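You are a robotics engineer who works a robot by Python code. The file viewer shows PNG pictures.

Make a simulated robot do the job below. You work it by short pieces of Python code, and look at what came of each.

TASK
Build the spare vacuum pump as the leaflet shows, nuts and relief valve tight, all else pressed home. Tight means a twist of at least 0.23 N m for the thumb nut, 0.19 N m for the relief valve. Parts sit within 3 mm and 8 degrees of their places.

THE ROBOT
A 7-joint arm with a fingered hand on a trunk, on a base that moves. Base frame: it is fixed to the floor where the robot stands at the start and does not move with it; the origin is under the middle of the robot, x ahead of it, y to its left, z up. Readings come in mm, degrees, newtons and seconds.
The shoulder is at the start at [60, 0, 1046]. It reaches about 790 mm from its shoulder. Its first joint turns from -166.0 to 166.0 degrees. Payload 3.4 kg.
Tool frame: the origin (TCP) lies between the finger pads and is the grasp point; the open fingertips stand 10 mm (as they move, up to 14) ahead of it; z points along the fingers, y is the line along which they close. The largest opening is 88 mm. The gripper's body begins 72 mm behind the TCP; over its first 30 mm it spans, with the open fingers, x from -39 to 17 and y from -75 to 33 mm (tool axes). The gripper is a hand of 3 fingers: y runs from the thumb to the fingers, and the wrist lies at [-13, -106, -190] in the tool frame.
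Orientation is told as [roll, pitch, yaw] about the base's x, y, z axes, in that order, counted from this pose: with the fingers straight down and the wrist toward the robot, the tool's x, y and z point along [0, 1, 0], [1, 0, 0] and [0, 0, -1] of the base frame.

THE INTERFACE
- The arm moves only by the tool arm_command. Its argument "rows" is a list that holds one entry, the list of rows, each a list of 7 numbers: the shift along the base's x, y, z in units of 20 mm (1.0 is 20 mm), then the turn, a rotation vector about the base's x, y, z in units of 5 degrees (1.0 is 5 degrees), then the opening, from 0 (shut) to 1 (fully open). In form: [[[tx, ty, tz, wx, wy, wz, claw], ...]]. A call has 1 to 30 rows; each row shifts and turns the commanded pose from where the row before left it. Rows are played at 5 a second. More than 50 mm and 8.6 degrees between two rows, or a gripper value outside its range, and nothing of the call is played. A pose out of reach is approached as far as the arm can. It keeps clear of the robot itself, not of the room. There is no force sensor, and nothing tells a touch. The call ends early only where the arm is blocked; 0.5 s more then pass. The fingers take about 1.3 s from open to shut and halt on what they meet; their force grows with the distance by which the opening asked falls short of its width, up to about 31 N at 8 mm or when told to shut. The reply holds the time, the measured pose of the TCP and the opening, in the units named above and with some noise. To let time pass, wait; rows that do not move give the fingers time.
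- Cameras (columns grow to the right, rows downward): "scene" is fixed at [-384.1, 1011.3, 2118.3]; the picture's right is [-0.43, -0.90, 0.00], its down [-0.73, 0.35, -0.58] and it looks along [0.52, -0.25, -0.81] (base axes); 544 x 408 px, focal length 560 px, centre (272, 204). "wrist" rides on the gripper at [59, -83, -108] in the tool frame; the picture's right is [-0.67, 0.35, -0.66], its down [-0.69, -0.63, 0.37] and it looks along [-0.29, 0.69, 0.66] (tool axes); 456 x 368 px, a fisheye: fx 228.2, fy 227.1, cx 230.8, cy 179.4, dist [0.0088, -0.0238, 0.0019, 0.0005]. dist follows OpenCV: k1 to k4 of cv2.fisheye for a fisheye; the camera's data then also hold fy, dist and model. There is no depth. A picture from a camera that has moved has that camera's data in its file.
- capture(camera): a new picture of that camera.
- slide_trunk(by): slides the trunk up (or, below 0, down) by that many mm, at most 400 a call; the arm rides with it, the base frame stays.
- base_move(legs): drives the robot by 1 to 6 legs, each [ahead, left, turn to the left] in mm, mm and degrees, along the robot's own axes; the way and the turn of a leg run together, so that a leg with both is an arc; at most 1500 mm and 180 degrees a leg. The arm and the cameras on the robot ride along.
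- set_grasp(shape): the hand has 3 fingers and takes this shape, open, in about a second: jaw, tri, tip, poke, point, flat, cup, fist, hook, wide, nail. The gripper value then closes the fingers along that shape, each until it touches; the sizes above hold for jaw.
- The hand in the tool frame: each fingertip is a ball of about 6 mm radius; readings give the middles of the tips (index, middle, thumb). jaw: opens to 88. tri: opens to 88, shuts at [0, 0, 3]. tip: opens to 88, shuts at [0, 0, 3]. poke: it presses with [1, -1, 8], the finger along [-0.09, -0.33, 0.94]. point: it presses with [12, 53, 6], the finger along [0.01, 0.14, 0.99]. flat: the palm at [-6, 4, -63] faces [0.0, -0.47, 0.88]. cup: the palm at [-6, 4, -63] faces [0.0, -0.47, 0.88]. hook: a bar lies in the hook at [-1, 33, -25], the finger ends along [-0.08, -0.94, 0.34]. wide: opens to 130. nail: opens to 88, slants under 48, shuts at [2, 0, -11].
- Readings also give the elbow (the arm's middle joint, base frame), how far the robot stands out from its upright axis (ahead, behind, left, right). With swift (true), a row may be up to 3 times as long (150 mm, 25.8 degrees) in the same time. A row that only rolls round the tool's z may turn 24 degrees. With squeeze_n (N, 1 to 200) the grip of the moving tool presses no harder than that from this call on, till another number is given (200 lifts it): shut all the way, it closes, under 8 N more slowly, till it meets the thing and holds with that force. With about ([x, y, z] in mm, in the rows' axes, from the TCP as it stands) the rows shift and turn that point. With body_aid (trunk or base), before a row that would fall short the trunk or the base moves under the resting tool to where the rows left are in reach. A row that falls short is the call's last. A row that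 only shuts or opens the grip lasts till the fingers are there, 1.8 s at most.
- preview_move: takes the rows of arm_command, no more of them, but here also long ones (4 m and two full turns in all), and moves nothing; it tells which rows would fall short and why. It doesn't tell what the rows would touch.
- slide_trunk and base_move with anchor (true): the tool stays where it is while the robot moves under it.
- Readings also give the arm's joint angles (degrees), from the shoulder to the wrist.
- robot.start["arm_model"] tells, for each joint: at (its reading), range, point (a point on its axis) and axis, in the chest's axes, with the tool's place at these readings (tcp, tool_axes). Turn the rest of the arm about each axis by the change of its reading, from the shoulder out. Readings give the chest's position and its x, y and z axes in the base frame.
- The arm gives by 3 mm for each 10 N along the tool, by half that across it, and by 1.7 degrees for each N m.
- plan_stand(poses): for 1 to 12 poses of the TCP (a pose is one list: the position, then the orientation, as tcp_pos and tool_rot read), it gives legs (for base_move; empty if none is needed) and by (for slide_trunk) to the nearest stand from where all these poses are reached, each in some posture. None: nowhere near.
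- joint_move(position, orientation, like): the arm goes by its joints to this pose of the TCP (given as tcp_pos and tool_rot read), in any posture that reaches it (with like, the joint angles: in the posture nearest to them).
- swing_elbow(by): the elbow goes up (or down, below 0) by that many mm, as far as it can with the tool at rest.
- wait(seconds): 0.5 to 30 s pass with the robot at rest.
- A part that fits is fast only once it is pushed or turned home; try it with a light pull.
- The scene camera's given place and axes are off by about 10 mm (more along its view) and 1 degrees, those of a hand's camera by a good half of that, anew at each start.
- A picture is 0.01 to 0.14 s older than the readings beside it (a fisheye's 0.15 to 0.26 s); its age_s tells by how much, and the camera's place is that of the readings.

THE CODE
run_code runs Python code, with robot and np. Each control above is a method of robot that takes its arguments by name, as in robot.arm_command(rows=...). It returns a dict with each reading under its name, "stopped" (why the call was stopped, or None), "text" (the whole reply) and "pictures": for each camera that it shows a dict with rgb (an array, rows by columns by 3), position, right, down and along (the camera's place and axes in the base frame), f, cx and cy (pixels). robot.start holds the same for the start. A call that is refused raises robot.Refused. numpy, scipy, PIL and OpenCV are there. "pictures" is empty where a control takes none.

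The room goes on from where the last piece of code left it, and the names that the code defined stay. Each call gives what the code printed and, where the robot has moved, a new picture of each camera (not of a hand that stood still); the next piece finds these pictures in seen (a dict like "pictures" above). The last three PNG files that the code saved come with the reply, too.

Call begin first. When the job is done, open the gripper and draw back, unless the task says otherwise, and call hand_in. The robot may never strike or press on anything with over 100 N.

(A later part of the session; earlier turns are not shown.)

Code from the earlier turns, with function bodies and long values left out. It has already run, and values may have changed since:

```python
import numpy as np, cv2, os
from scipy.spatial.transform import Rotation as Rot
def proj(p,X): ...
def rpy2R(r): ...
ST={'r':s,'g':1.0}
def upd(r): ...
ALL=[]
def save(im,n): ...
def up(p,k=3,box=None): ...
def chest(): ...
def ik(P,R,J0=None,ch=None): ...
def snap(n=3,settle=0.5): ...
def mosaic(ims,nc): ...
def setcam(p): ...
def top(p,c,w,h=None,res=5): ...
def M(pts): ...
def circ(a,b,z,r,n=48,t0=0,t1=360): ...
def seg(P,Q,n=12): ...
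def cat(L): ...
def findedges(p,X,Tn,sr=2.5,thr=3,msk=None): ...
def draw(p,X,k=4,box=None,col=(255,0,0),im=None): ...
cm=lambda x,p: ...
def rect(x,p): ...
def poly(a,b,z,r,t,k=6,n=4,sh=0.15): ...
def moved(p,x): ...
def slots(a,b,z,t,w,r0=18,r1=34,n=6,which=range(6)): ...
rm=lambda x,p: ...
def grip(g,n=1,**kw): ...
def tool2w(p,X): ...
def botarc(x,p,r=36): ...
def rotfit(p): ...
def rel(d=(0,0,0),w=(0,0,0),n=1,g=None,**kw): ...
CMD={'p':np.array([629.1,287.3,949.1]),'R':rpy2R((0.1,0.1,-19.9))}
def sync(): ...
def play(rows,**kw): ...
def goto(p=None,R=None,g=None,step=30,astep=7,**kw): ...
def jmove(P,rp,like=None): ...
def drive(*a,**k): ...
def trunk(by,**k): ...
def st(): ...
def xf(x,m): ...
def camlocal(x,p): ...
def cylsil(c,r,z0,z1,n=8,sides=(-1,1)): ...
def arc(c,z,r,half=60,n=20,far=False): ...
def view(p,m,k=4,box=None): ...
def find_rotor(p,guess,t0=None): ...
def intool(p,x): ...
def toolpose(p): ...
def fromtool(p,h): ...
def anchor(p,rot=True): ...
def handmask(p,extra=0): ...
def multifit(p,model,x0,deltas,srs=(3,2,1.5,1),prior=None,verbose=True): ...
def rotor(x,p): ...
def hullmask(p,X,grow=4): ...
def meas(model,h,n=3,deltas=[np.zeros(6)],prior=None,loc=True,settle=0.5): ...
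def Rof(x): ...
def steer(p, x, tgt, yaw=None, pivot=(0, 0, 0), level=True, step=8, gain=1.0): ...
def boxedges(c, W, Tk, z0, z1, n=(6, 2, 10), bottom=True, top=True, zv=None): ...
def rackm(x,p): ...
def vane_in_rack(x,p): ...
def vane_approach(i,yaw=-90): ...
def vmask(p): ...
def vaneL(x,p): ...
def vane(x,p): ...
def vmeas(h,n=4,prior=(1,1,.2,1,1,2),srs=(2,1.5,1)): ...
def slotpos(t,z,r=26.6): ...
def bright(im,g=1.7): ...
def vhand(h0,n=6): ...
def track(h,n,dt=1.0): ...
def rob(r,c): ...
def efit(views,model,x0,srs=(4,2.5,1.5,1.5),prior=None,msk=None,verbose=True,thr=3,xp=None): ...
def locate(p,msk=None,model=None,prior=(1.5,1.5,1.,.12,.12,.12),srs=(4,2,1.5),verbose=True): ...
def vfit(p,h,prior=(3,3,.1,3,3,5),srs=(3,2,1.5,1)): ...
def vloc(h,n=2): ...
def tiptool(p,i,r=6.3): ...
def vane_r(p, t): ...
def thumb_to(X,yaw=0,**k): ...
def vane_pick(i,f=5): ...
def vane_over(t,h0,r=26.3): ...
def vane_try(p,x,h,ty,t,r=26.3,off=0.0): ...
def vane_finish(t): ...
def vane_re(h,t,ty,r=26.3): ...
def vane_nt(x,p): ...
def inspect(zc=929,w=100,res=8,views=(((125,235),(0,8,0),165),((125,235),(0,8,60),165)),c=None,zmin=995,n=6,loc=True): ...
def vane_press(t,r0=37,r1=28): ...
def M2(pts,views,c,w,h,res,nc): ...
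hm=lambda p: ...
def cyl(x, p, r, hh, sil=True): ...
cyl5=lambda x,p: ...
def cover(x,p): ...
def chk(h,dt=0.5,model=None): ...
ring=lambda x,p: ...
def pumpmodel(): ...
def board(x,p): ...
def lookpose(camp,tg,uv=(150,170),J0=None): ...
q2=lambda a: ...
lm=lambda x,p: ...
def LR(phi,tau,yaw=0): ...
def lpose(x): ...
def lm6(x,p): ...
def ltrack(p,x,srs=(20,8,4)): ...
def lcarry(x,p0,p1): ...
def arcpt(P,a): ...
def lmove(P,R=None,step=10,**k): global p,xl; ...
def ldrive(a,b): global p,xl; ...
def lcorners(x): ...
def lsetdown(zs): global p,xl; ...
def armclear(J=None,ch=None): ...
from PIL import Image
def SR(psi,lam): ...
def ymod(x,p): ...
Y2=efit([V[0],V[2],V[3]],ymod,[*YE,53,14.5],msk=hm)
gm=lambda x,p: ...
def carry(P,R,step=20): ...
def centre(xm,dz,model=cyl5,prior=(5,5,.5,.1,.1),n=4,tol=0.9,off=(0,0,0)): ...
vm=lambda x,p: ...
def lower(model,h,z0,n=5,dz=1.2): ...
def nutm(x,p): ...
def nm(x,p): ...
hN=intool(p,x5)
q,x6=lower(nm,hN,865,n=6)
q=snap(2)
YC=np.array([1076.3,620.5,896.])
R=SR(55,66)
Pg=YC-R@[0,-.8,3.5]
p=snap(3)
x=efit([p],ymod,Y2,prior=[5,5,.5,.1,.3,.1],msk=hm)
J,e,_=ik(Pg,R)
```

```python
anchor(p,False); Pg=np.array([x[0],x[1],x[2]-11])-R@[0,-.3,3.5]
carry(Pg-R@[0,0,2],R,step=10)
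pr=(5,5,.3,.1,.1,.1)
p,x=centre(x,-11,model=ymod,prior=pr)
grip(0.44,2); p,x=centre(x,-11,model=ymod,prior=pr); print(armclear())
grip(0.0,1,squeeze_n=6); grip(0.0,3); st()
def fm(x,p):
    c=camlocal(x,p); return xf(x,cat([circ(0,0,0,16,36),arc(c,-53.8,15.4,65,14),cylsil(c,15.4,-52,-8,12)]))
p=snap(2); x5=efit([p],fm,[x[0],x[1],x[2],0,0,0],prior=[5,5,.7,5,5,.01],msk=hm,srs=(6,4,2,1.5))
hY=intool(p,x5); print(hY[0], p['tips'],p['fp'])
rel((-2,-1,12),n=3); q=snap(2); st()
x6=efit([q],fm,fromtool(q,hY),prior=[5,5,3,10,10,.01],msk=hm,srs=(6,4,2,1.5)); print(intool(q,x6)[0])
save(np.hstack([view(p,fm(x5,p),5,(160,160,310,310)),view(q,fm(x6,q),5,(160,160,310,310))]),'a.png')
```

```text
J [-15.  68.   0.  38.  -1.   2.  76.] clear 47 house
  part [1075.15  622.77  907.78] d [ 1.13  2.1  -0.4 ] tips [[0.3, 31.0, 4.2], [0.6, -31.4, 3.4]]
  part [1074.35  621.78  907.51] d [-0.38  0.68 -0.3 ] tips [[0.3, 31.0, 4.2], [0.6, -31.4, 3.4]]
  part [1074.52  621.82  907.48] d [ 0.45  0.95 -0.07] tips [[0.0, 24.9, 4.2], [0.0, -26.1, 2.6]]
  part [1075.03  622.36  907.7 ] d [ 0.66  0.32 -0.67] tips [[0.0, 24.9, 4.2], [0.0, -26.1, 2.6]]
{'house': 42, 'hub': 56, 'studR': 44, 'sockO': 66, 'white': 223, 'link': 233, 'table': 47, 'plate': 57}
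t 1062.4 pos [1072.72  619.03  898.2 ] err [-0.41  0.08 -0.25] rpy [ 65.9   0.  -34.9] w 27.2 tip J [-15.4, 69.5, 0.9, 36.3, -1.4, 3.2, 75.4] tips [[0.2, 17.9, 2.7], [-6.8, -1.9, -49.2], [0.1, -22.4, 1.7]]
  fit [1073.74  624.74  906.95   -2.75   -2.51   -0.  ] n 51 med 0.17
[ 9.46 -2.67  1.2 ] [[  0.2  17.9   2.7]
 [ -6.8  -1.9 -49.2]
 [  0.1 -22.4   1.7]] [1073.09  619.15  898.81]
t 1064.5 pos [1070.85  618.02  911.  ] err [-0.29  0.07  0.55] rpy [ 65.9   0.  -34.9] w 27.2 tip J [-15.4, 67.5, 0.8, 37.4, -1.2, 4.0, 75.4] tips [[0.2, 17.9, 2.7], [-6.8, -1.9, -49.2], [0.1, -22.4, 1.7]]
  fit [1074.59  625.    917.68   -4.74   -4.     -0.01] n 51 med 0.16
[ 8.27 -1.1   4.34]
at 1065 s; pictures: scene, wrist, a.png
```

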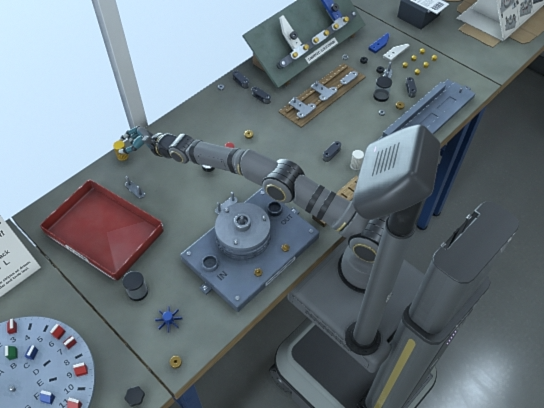

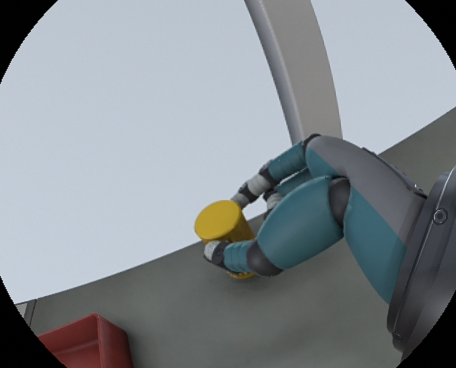

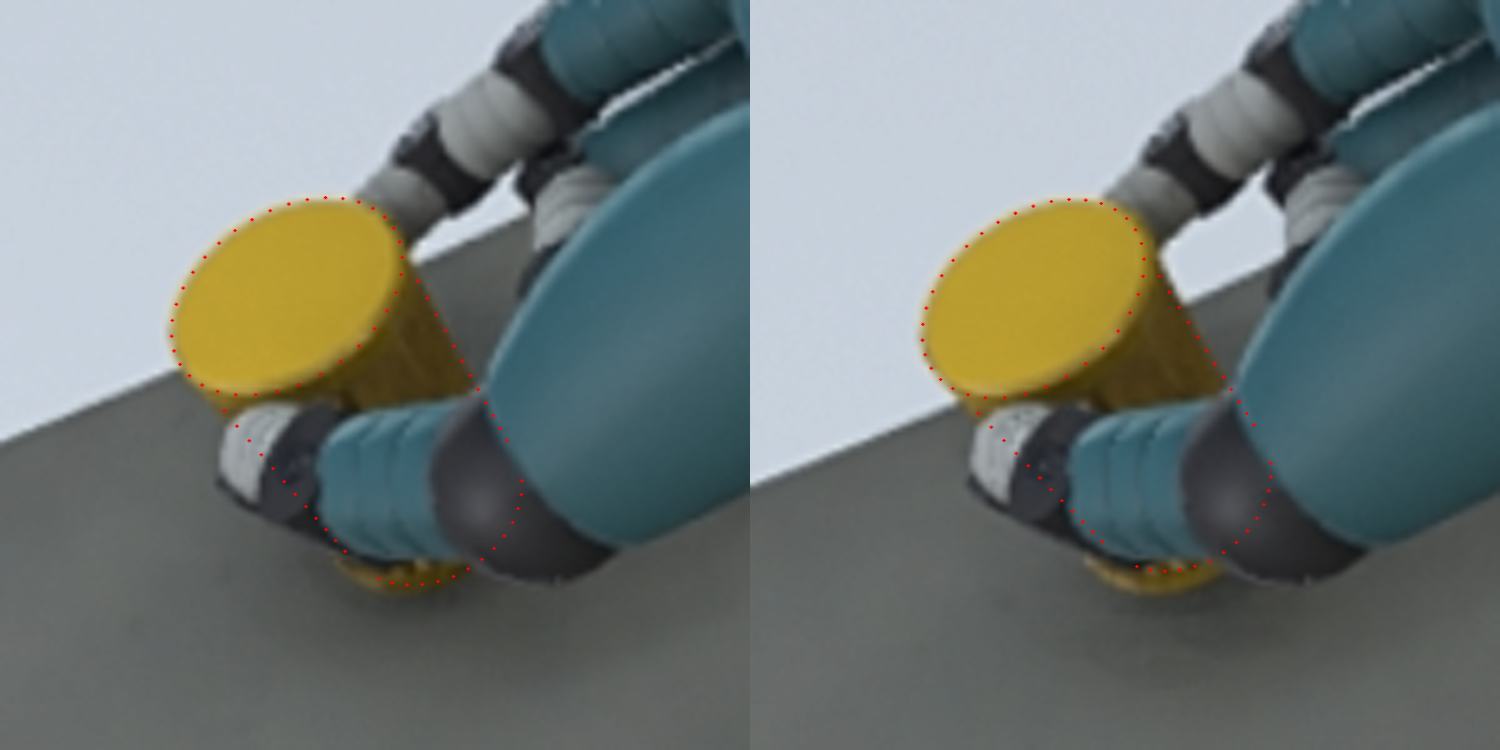

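```python
carry((1040,570,960),R)
carry((900,420,965),SR(42,66))
carry((780,365,960),SR(36,66)); st()
q=snap(2); x6=efit([q],fm,fromtool(q,hY),prior=[5,5,.7,5,5,.01],msk=hm,srs=(3,2,1.5))
save(view(q,fm(x6,q),5,(160,160,310,310)),'a.png')
J,e,_=ik(np.array([780,365,897.]),SR(36,66)); print(J,armclear(J))
```

```text
J [-5. 49. 11. 63. -5. -2. 71.] clear 70 table
J [  8.  13.   8. 116.  -5. -20.  77.] clear 85 table
J [  8. -10.  -1. 144. -12. -26.  84.] clear 86 table
t 1071.2 pos [780.9  366.21 959.4 ] err [ 0.9   1.21 -0.6 ] rpy [ 66.    0.  -53.5] w 27.5 tip J [8.6, -9.2, -0.4, 143.6, -13.4, -26.0, 84.9] tips [[0.2, 17.9, 2.7], [-6.8, -1.9, -49.2], [0.2, -22.5, 1.9]]
  fit [781.45 371.46 970.58  -3.18  -1.05 -18.65] n 53 med 0.08
[ 10.2    3.21   1.68 146.3   -7.62 -40.73  78.97] {'house': 120, 'hub': 169, 'studR': 132, 'sockO': 66, 'white': 134, 'link': 107, 'table': 47, 'plate': 56}
at 1072 s; pictures: scene, wrist, a.png
```

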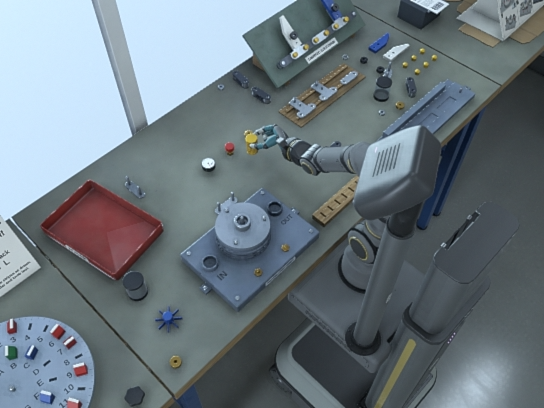

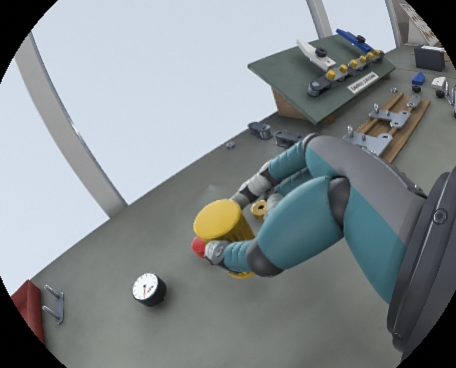

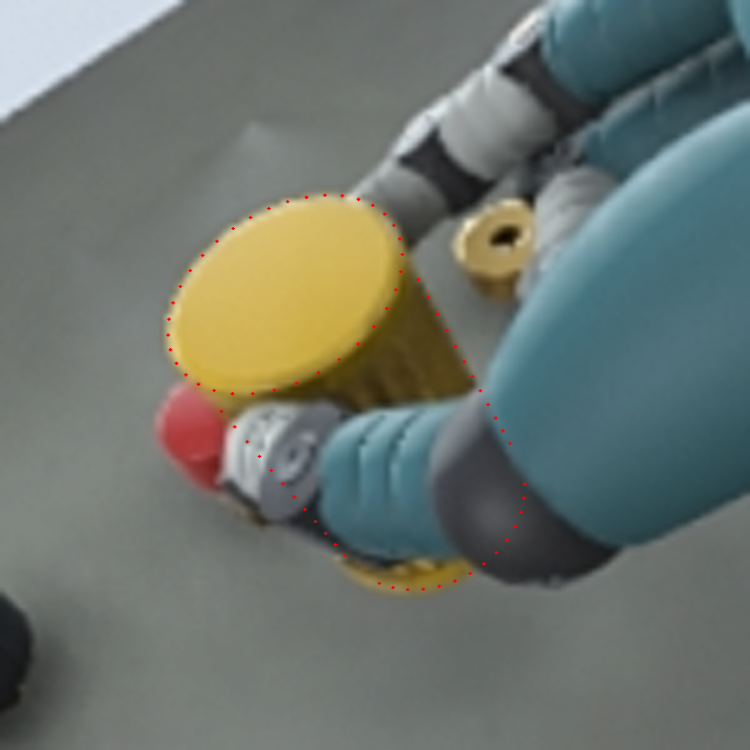

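```python
hY=intool(q,x6)
R=Rot.from_rotvec([2.8,1,0],degrees=True).as_matrix()@SR(36,66)
carry((797,352,915),R)
q,x6=lower(fm,hY,899.5,n=8)
```

```text
J [ 10.   2.  -2. 141. -16. -34.  88.] clear 66 table
[797.72 354.09 900.37] [798.28 359.07 910.92  -0.13   0.24] [10.85 -4.2  -0.99] [[0.2, 17.9, 2.7], [0.2, -22.5, 1.9]]
[797.86 352.69 900.3 ] [798.38 357.68 910.88  -0.06   0.28] [10.87 -4.23 -1.02] [[0.2, 17.9, 2.7], [0.2, -22.5, 1.9]]
[797.78 352.71 900.17] [798.21 357.71 910.82  -0.12   0.35] [10.9  -4.29 -1.1 ] [[0.2, 17.9, 2.7], [0.2, -22.5, 1.9]]
[797.65 352.39 898.39] [799.8  356.87 908.96   1.15   0.82] [11.32 -2.87 -0.11] [[-0.6, 18.9, 4.3], [0.9, -20.6, 3.2]]
touch
at 1078 s; pictures: scene, wrist
```

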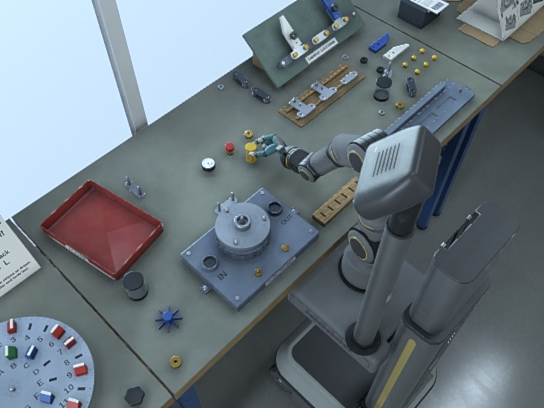

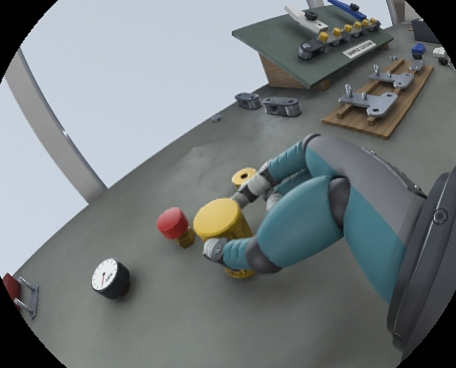

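```python
rel((0,0,-1)); upd(robot.wait(seconds=0.5)); st()
grip(0.36,3); grip(0.55,3)
q=snap(2); YS=efit([q],ymod,[x6[0],x6[1],907,16,53.8,15.4],prior=[5,5,1,.1,.3,.1],msk=hm)
save(view(q,ymod(YS,q),5,(160,160,310,310)),'a.png')
rel((0,0,70),n=5)
```

```text
t 1078.7 pos [796.85 352.89 896.6 ] err [-0.15  0.89  1.7 ] rpy [ 66.6   2.8 -53.8] w 26.7 tip J [9.5, 6.7, -2.2, 141.2, -14.8, -38.3, 86.4] tips [[0.5, 17.5, 3.6], [-6.8, -1.9, -49.2], [0.9, -21.4, 1.8]]
  fit [798.05 358.17 908.94  16.05  53.83  15.45] n 49 med 0.14
at 1083 s; pictures: scene, wrist, a.png
```

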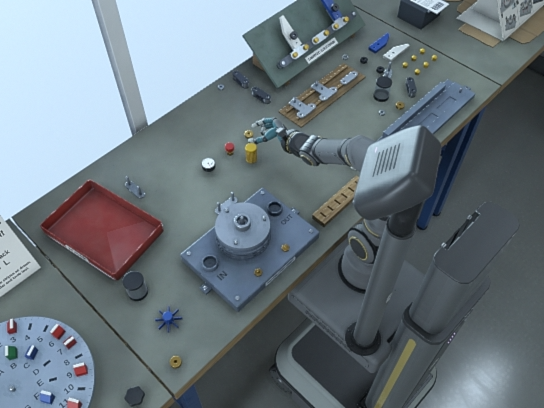

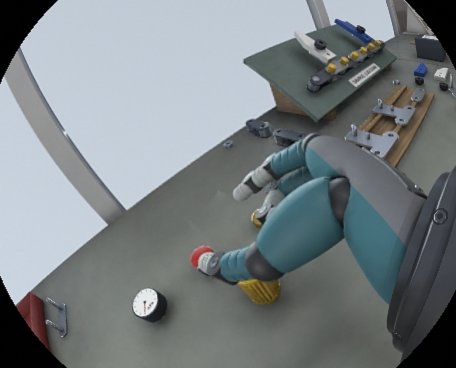

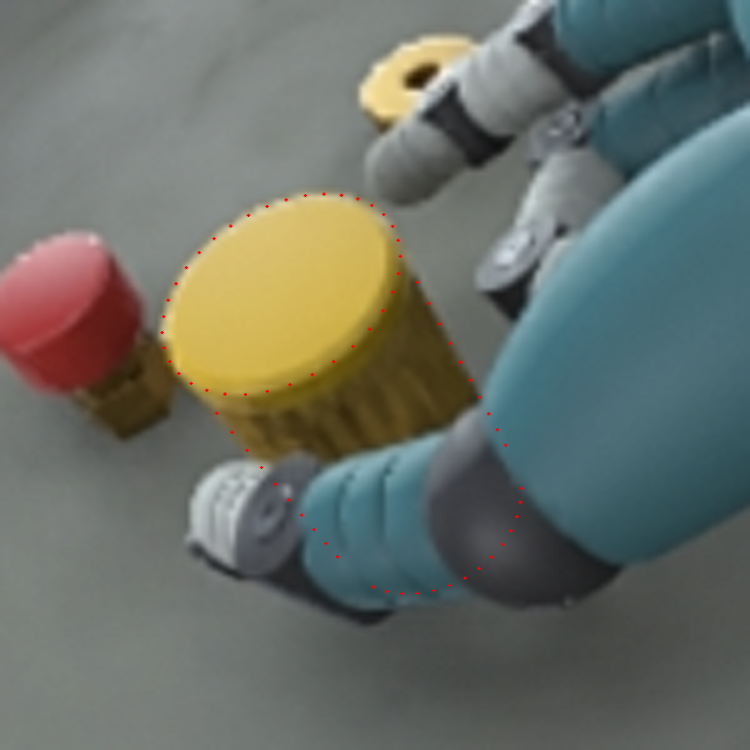

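```python
carry((880,370,1010),rpy2R((0,-18,0)),step=30)
upd(robot.set_grasp(shape='point')); st()
drive(279,245,0); print(chest()[0])
SP3=np.array([1096,211,857.])
V=[]
for P in [(1000,150,950),(1020,200,930)]:
    if carry(P,rpy2R((0,-20,0)),step=30): V.append(snap(4)); st()
A=(V,SP3,140,140,6,2)
save(mosaic([bright(top(p,*A[1:5]),1.4) for p in V],2),'a.png')
```

```text
J [ -10.    9.  -15.   97. -164.  -20.  164.] clear 86 table
t 1089.6 pos [ 879.72  371.23 1011.4 ] err [-0.28  1.23  1.4 ] rpy [  0.1 -17.9  -0. ] w 0.0 point J [-7.2, 9.2, -11.9, 96.2, -165.0, -20.5, 164.8] tips [[12.1, 53.2, -1.4], [-8.3, -6.1, -42.8], [15.6, 28.2, -22.6]]
base [276.9  238.32   0.  ] [660.0, 272.0, 268.0, 269.0]
[278.25 241.66 955.4 ]
J [   9.   41.   -4.   62. -148.  -23.  146.] clear 87 table
t 1094.0 pos [999.18 152.22 949.7 ] err [-0.82  2.22 -0.3 ] rpy [ -0.1 -19.9   0.1] w 0.0 point J [1.8, 42.1, -17.0, 61.9, -133.3, -26.2, 137.9] tips [[12.1, 52.8, 0.4], [-8.3, -6.0, -47.9], [15.3, 26.2, -22.7]]
J [  -6.   47.  -21.   59. -136.  -23.  146.] clear 86 table
t 1095.4 pos [1020.45  200.53  930.1 ] err [0.45 0.53 0.1 ] rpy [ -0.1 -19.9   0.1] w 0.0 point J [-5.8, 47.3, -21.9, 57.9, -134.9, -24.0, 145.9] tips [[12.1, 52.8, 0.4], [-8.3, -6.0, -47.9], [15.3, 26.2, -22.7]]
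at 1095 s; pictures: scene, wrist, a.png
```

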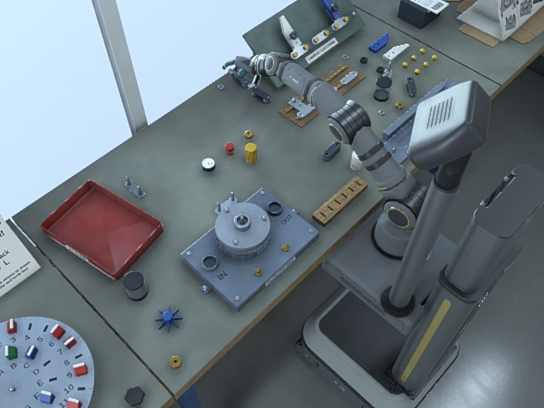

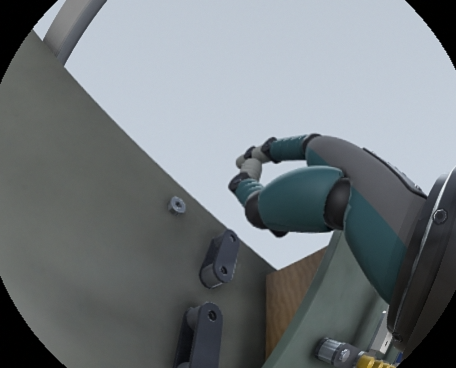

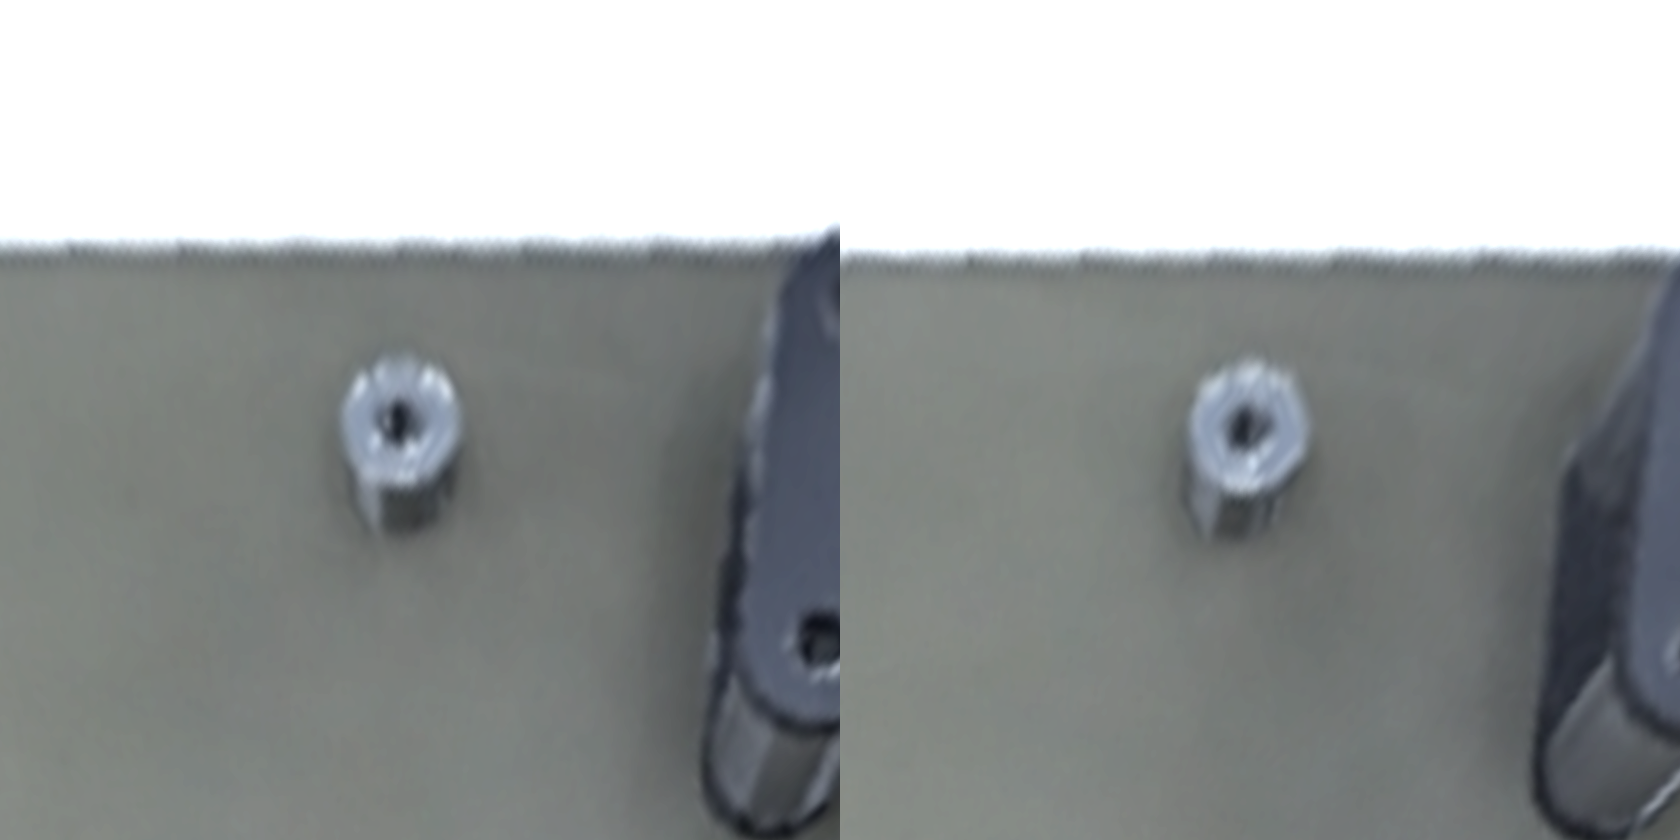

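```python
sc_now=robot.capture(camera='scene')['pictures']['scene']['rgb']
old=np.array(Image.open('sc.png').resize((544,408),Image.LANCZOS))
bx=(slice(0,130),slice(200,400))
save(np.hstack([cv2.resize(old[bx],None,fx=4.5,fy=4.5,interpolation=cv2.INTER_CUBIC),cv2.resize(sc_now[bx],None,fx=4.5,fy=4.5,interpolation=cv2.INTER_CUBIC)]),'a.png')
save(up(V[0],3),'b.png')
Vs=V+[q_ for q_ in ALL[-60:] if q_['tp'][0]>1000 and q_['tp'][1]>400][:0]
s0=M([(400,420),(1248,426)]); print(s0)
for k in range(len(ALL)-1,len(ALL)-75,-1):
    q_=ALL[k]; uv=proj(q_,SP3); d=np.linalg.norm(q_['position']-SP3)
    if 5<uv[0]<450 and 5<uv[1]<360 and d<330 and handmask(q_)[int(uv[1]),int(uv[0])]: print(k,uv.round(),round(d))
```

```text
(array([1090.23,  214.18,  861.03]), array([0.34, 0.34]))
298 [180. 205.] 245
297 [143. 175.] 268
268 [399. 139.] 330
267 [401. 130.] 325
266 [401. 130.] 325
265 [401. 130.] 325
264 [400. 132.] 326
at 1095 s; pictures: a.png, b.png
```

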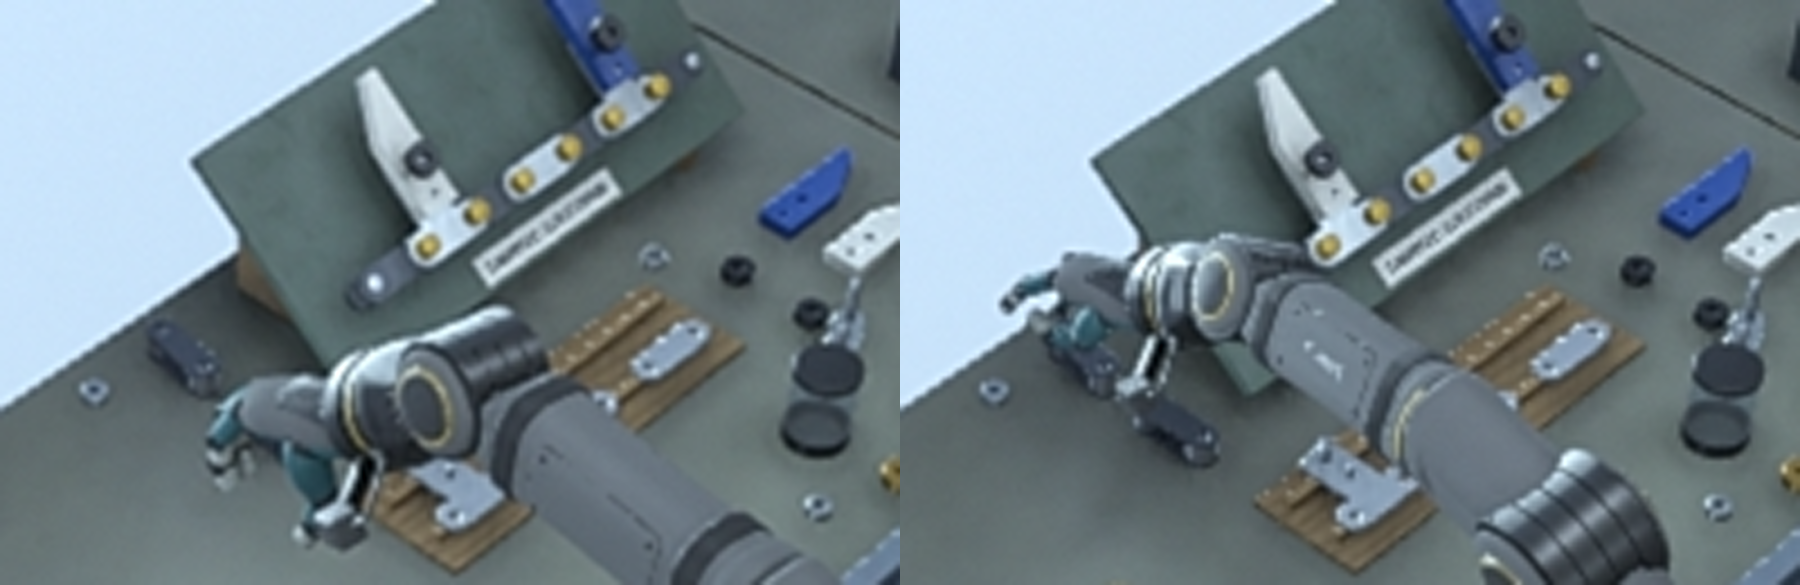

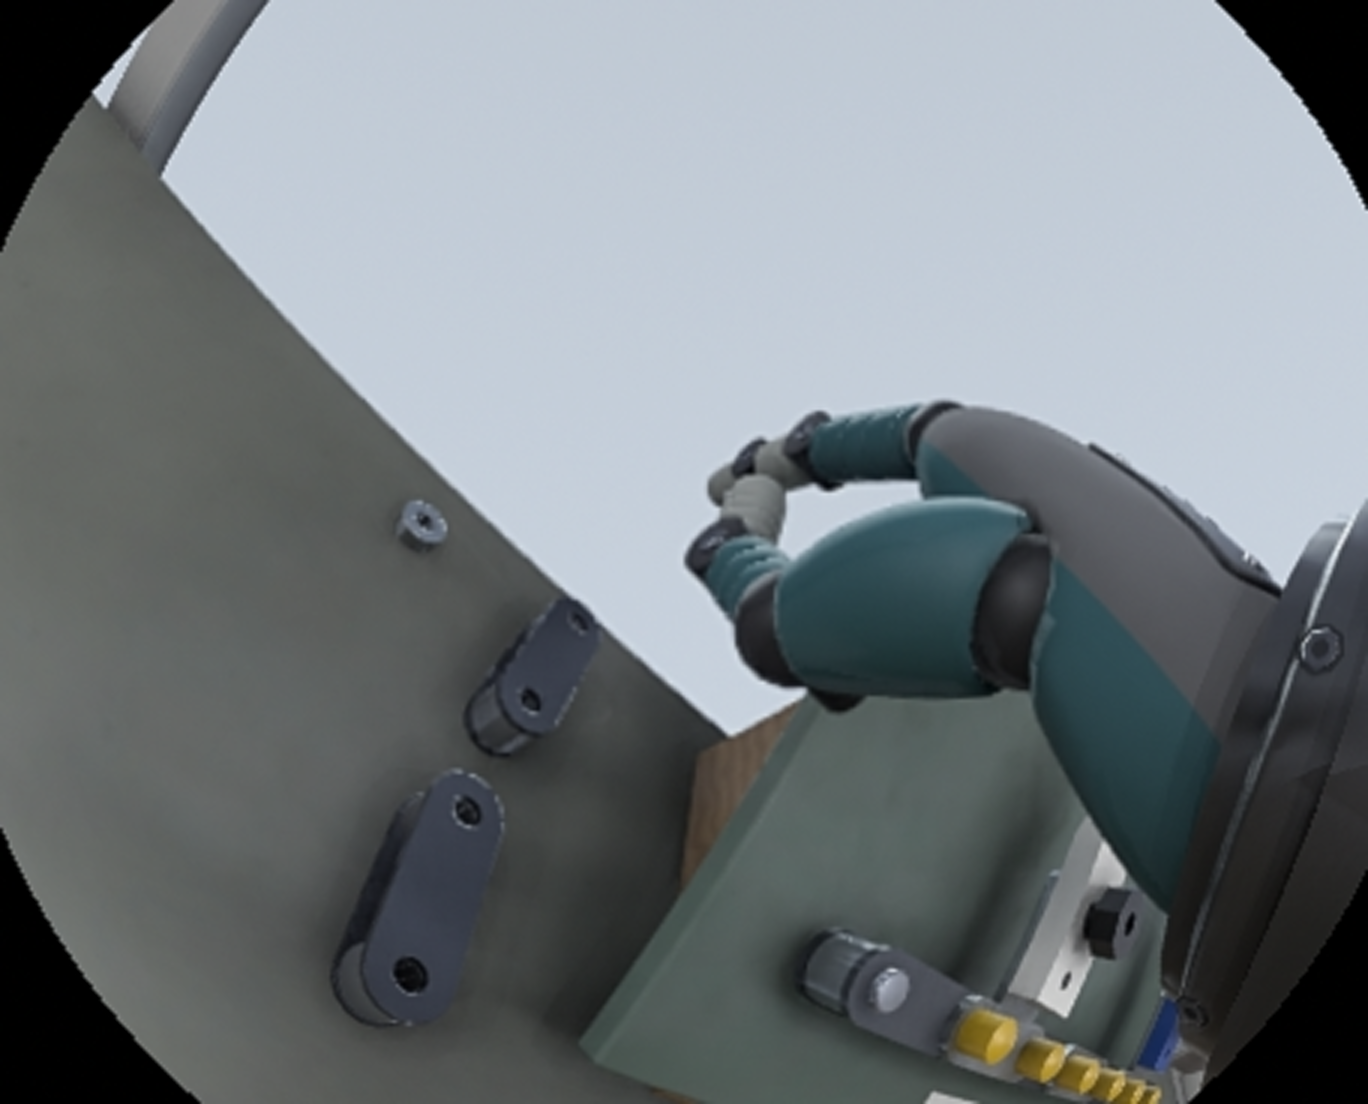

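```python
def spm(x,p): # x: a,b,z,R,h
    c=p['position']-x[:3]
    return xf(np.r_[x[:3],0,0,0],cat([circ(0,0,0,x[3],30),arc(c,-x[4],x[3],65,12),cylsil(c,x[3],-x[4]+1,-1,3)]))
Vs=V+[ALL[268],ALL[264]]+[q_ for q_ in ALL[240:262] if np.linalg.norm(q_['position']-SP3)<330 and proj(q_,SP3)[0]>380][:2]
S3=efit(Vs,spm,[1094,213,858,9.5,5.5],msk=None,srs=(3,2,1.5))
ims=[]
for p in Vs:
    u,v=proj(p,S3[:3]).astype(int); ims.append(bright(view(p,spm(S3,p),12,(u-15,v-15,u+15,v+15)),1.3))
save(mosaic(ims,3),'a.png')
goto((860,290,1090),(0,-10,0))
r=jmove((820,290,1100),(0,-5,0),like=[0,10,0,80,0,50,0]); st()
```

```text
fit [1091.87  213.98  859.44    9.68    7.36] n 190 med 0.25
t 1101.8 pos [ 821.12  289.89 1101.  ] err [ 1.12 -0.11  1.  ] rpy [-0.2 -4.9  0.1] w 0.0 point J [-7.7, 5.0, -1.8, 78.8, -4.7, 54.5, 6.8] tips [[12.1, 52.8, 0.4], [-8.3, -6.0, -47.9], [15.3, 26.2, -22.7]]
at 1102 s; pictures: scene, wrist, a.png
```

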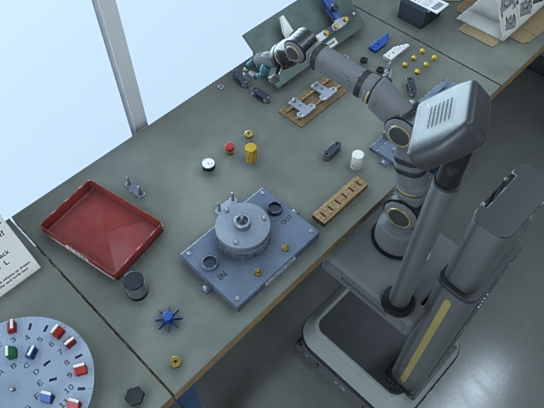

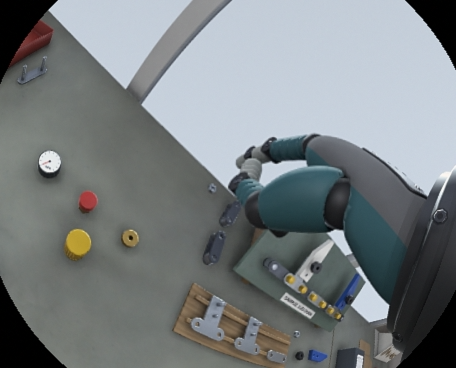

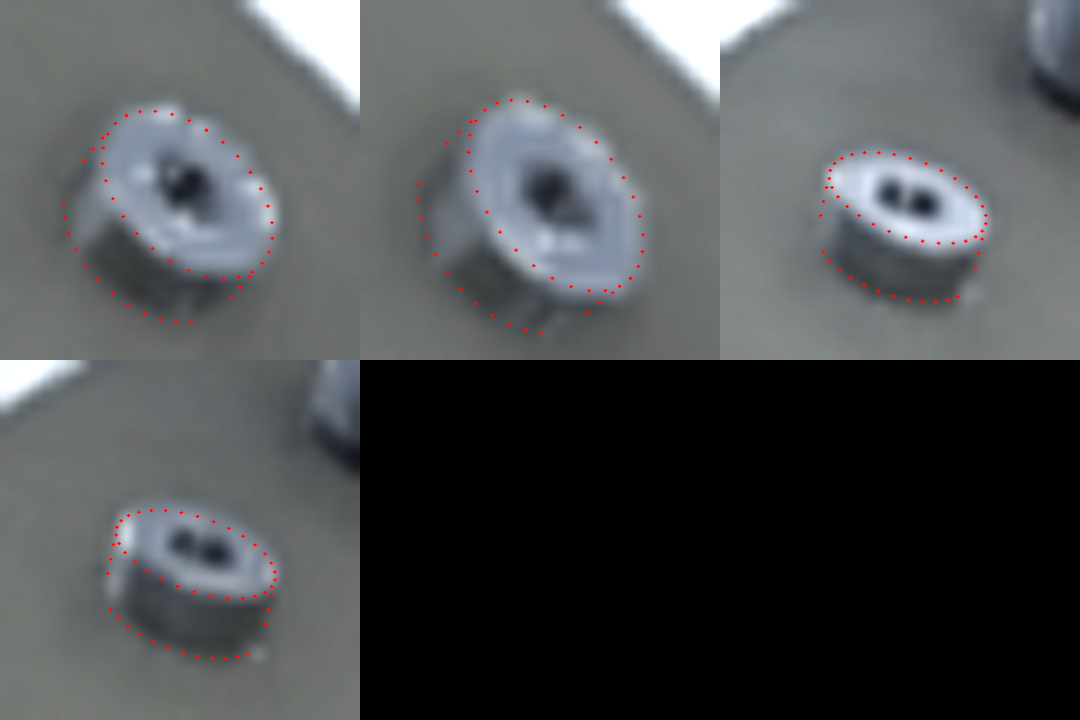

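```python
R=rpy2R((0,-13,0)); TP=np.array([12.1,52.8,0.4])
def tip_to(X,R,**k): return carry(np.array(X,float)-R@TP,R,**k)
tip_to((1050,235,950),R,step=30)
tip_to((1089,215,880),R,step=15); p=snap(4); st()
x=efit([p],spm,S3,prior=[5,5,.3,.2,.2],msk=None,srs=(3,2,1.5))
tp,Rp=toolpose(p); print('tip',tp+Rp@p['tips'][0])
u,v=proj(p,x[:3]).astype(int)
save(bright(view(p,spm(x,p),8,(u-50,v-50,u+70,v+70)),1.3),'a.png')
```

```text
J [ 3. 43. -0. 58.  6. 29. -7.] clear 88 table
J [  6.  60.   2.  41.   6.  29. -10.] clear 85 table
t 1106.4 pos [1038.61  203.99  868.6 ] err [1.15 1.09 0.09] rpy [ -0.  -12.9   0.1] w 0.0 point J [5.7, 61.6, 1.7, 38.4, 5.9, 30.4, -9.6] tips [[12.1, 52.8, 0.4], [-8.3, -6.0, -47.9], [15.3, 26.2, -22.7]]
  fit [1090.77  214.19  859.43    9.82    7.15] n 44 med 0.23
tip [1090.35  215.13  879.55]
at 1106 s; pictures: scene, wrist, a.png
```

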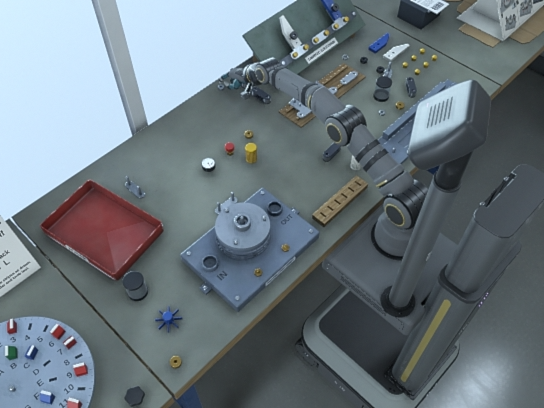

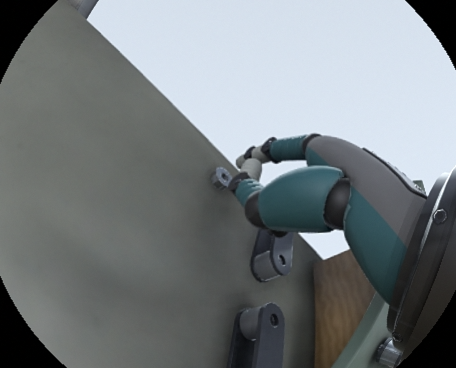

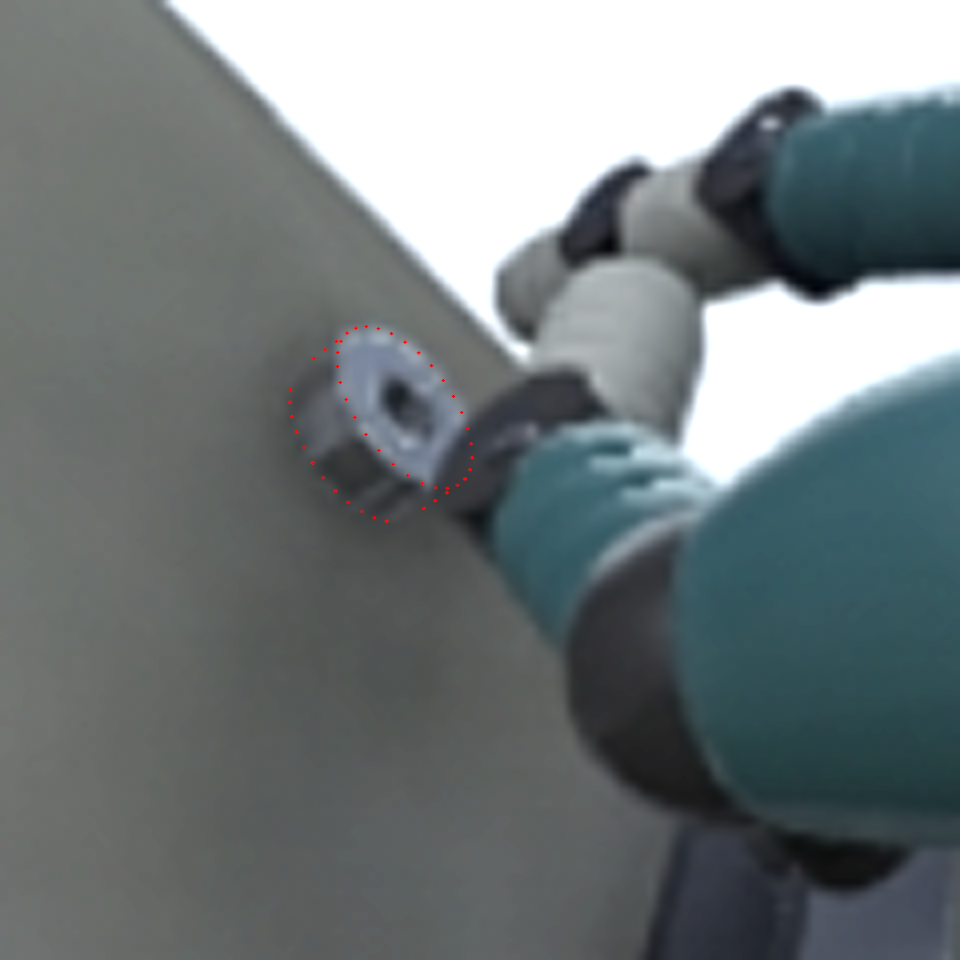

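```python
rel((0.4,-0.9,-12),n=3); ims=[]
for i in range(6):
    p=snap(1); tp,Rp=toolpose(p); t=tp+Rp@TP; print(t,p['tips'][0],CMD['p']+CMD['R']@TP)
    ims.append(bright(up(p,8,(205,140,275,205)),1.3))
    if t[2]<862.6 or np.abs(p['tips'][0]-TP).max()>1.2: break
    rel((*(0.6*(x[:2]-t[:2])),-1.5))
rel((-25,4,0),n=5); p=snap(1); tp,Rp=toolpose(p); print(tp+Rp@TP,p['tips'][0]); ims.append(bright(up(p,8,(205,140,275,205)),1.3))
save(mosaic(ims,3),'a.png')
```

```text
[1089.96  214.63  867.88] [12.1 52.8  0.4] [1089.4  214.1  868. ]
[1090.42  215.42  866.25] [12.1 52.8  0.4] [1089.89  213.83  866.5 ]
[1090.09  214.86  864.37] [12.1 52.8  0.4] [1090.09  213.09  865.  ]
[1090.93  213.38  862.63] [12.1 52.8  0.4] [1090.5   212.69  863.5 ]
[1091.8   213.91  862.41] [12.1 52.8  0.4] [1090.41  213.17  862.  ]
[1066.13  217.64  862.03] [12.1 52.8  0.4]
at 1114 s; pictures: scene, wrist, a.png
```

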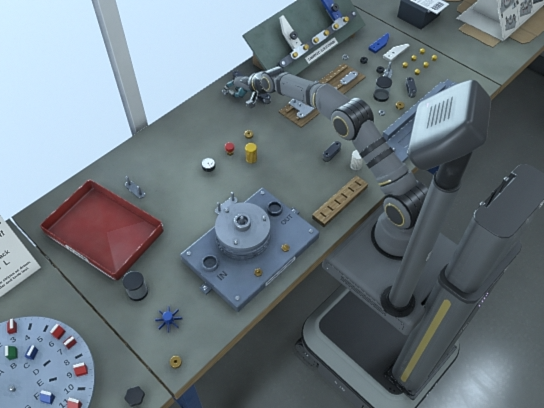

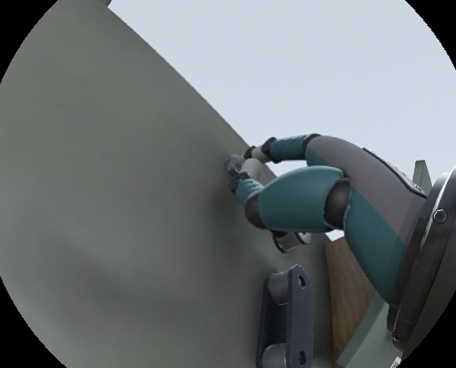

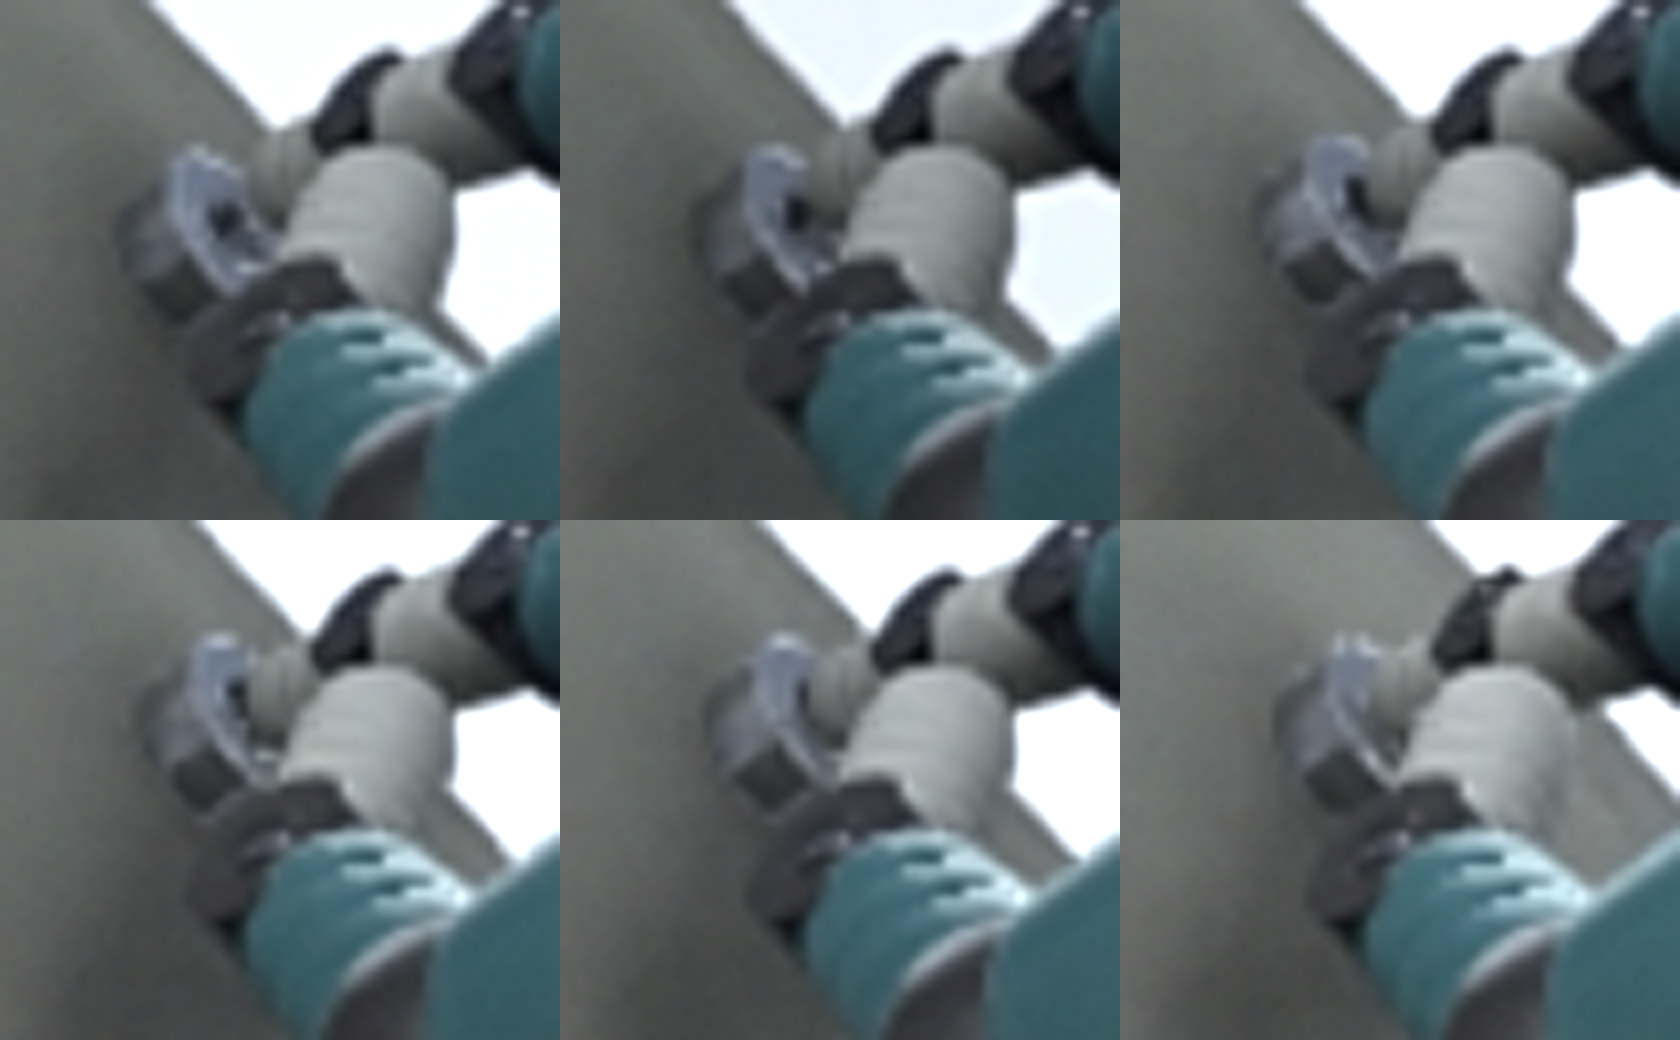

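```python
ims=[]
for i in range(3):
    rel((-30,3,-0.25),n=5); p=snap(1); tp,Rp=toolpose(p); print(tp+Rp@TP,p['tips'][0]); ims.append(bright(up(p,8,(205,140,275,205)),1.3))
save(mosaic(ims,3),'a.png')
rel((0,0,12),n=3); rel((-5,0,50),n=3); p=snap(3)
S3=efit([p],spm,[976,227,859,9.7,7.3],prior=[5,5,.3,.2,.2],msk=None,srs=(6,4,2,1.5))
```

```text
[1036.34  220.58  861.77] [12.1 52.8  0.4]
[1007.19  224.25  861.65] [10.5 52.9 -1.1]
[977.07 226.63 861.2 ] [11.7 52.5 -0.6]
  fit [983.33 224.24 858.99   9.58   7.1 ] n 42 med 0.27
at 1123 s; pictures: scene, wrist, a.png
```

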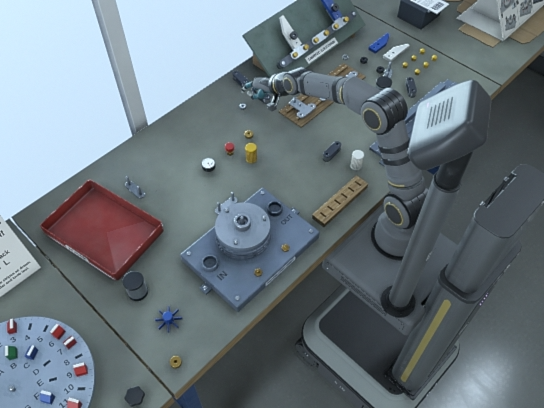

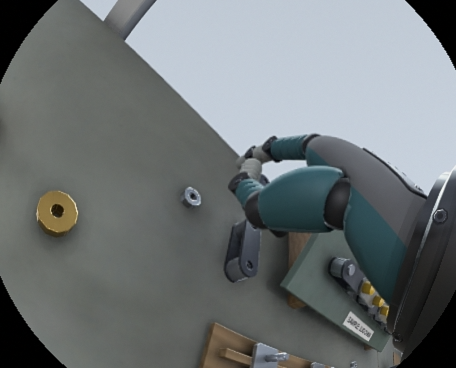

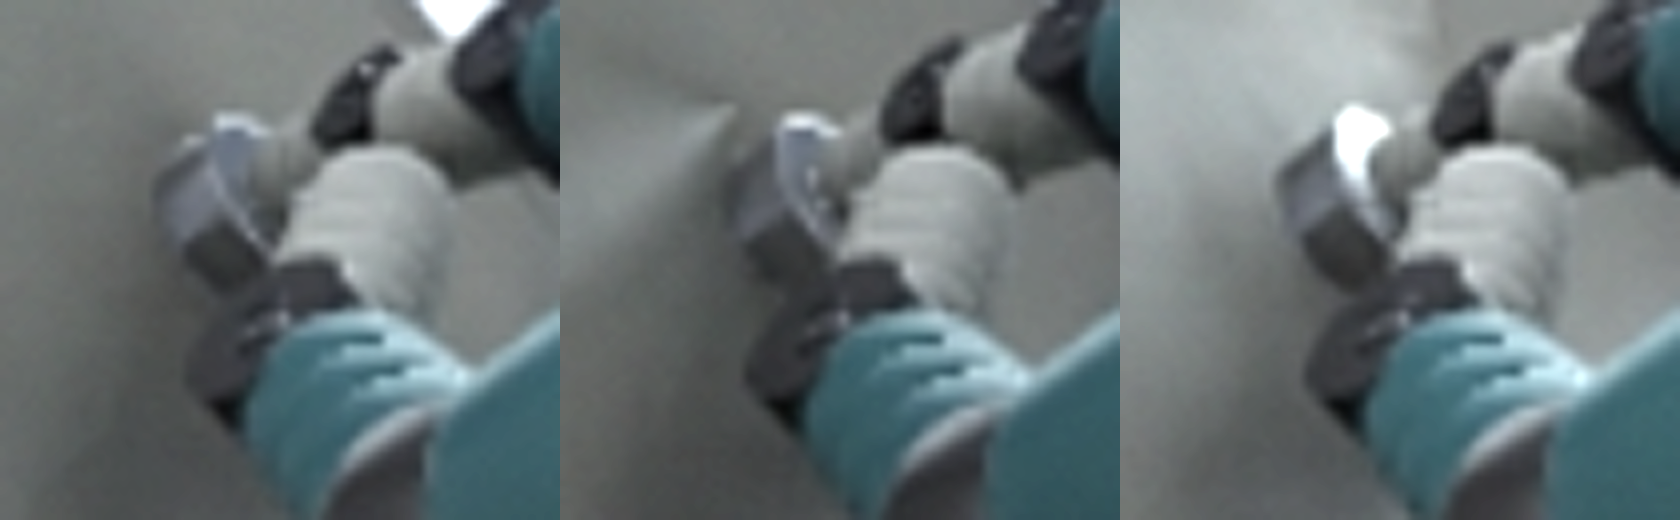

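```python
upd(robot.set_grasp(shape='tip')); ST['g']=0.38
V=[]
for P,rp in [((965,228,915),(0,0,0)),((985,215,890),(0,0,0)),((975,215,890),(0,0,35))]:
    if carry(P,rpy2R(rp),step=20): V.append(snap(4))
st()
def spm2(x,p): # a,b,z,R,h,hole
    c=p['position']-x[:3]
    return xf(np.r_[x[:3],0,0,0],cat([circ(0,0,0,x[3],30),circ(0,0,0,x[5],14),arc(c,-x[4],x[3],65,12),cylsil(c,x[3],-x[4]+1,-1,3)]))
S3=efit(V,spm2,[*S3,4.25],msk=hm,srs=(3,2,1.5))
ims=[]
for p in V:
    u,v=proj(p,S3[:3]).astype(int); ims.append(bright(view(p,spm2(S3,p),12,(u-22,v-22,u+22,v+22)),1.3))
save(mosaic(ims,3),'a.png')
```

```text
J [ 2. 45. -0. 54.  3. 45. -4.] clear 87 table
J [ 4. 53.  0. 45.  3. 46. -5.] clear 86 table
J [ 12.  70.  18.  14.   9.  69. -46.] clear 57 white
SKIP [[-0.57  0.82  0.  ]
 [ 0.82  0.57  0.  ]
 [ 0.    0.   -1.  ]] would fall short: row 2 (row 2: the arm is stretched; short by 1.0 mm and 3.0 degrees; the last pose is in reach with the trunk moved by 50.0 mm; with body_aid the robot looks for a place from which the rows are in reach)
fingertips at the last pose, as now bent (base frame): [[852.0, 562.0, 889.0],
t 1127.1 pos [985.3  216.45 887.9 ] err [ 0.3   1.45 -2.1 ] rpy [0.1 0.  0.2] w 34.2 tip J [4.2, 53.6, 0.6, 43.6, 3.1, 46.0, -5.7] tips [[0.5, 23.0, 2.7], [-8.3, -3.0, -39.2], [0.0, -22.4, 3.3]]
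  fit [982.77 222.03 857.84  10.05  11.21   3.4 ] n 84 med 0.31
at 1127 s; pictures: scene, wrist, a.png
```

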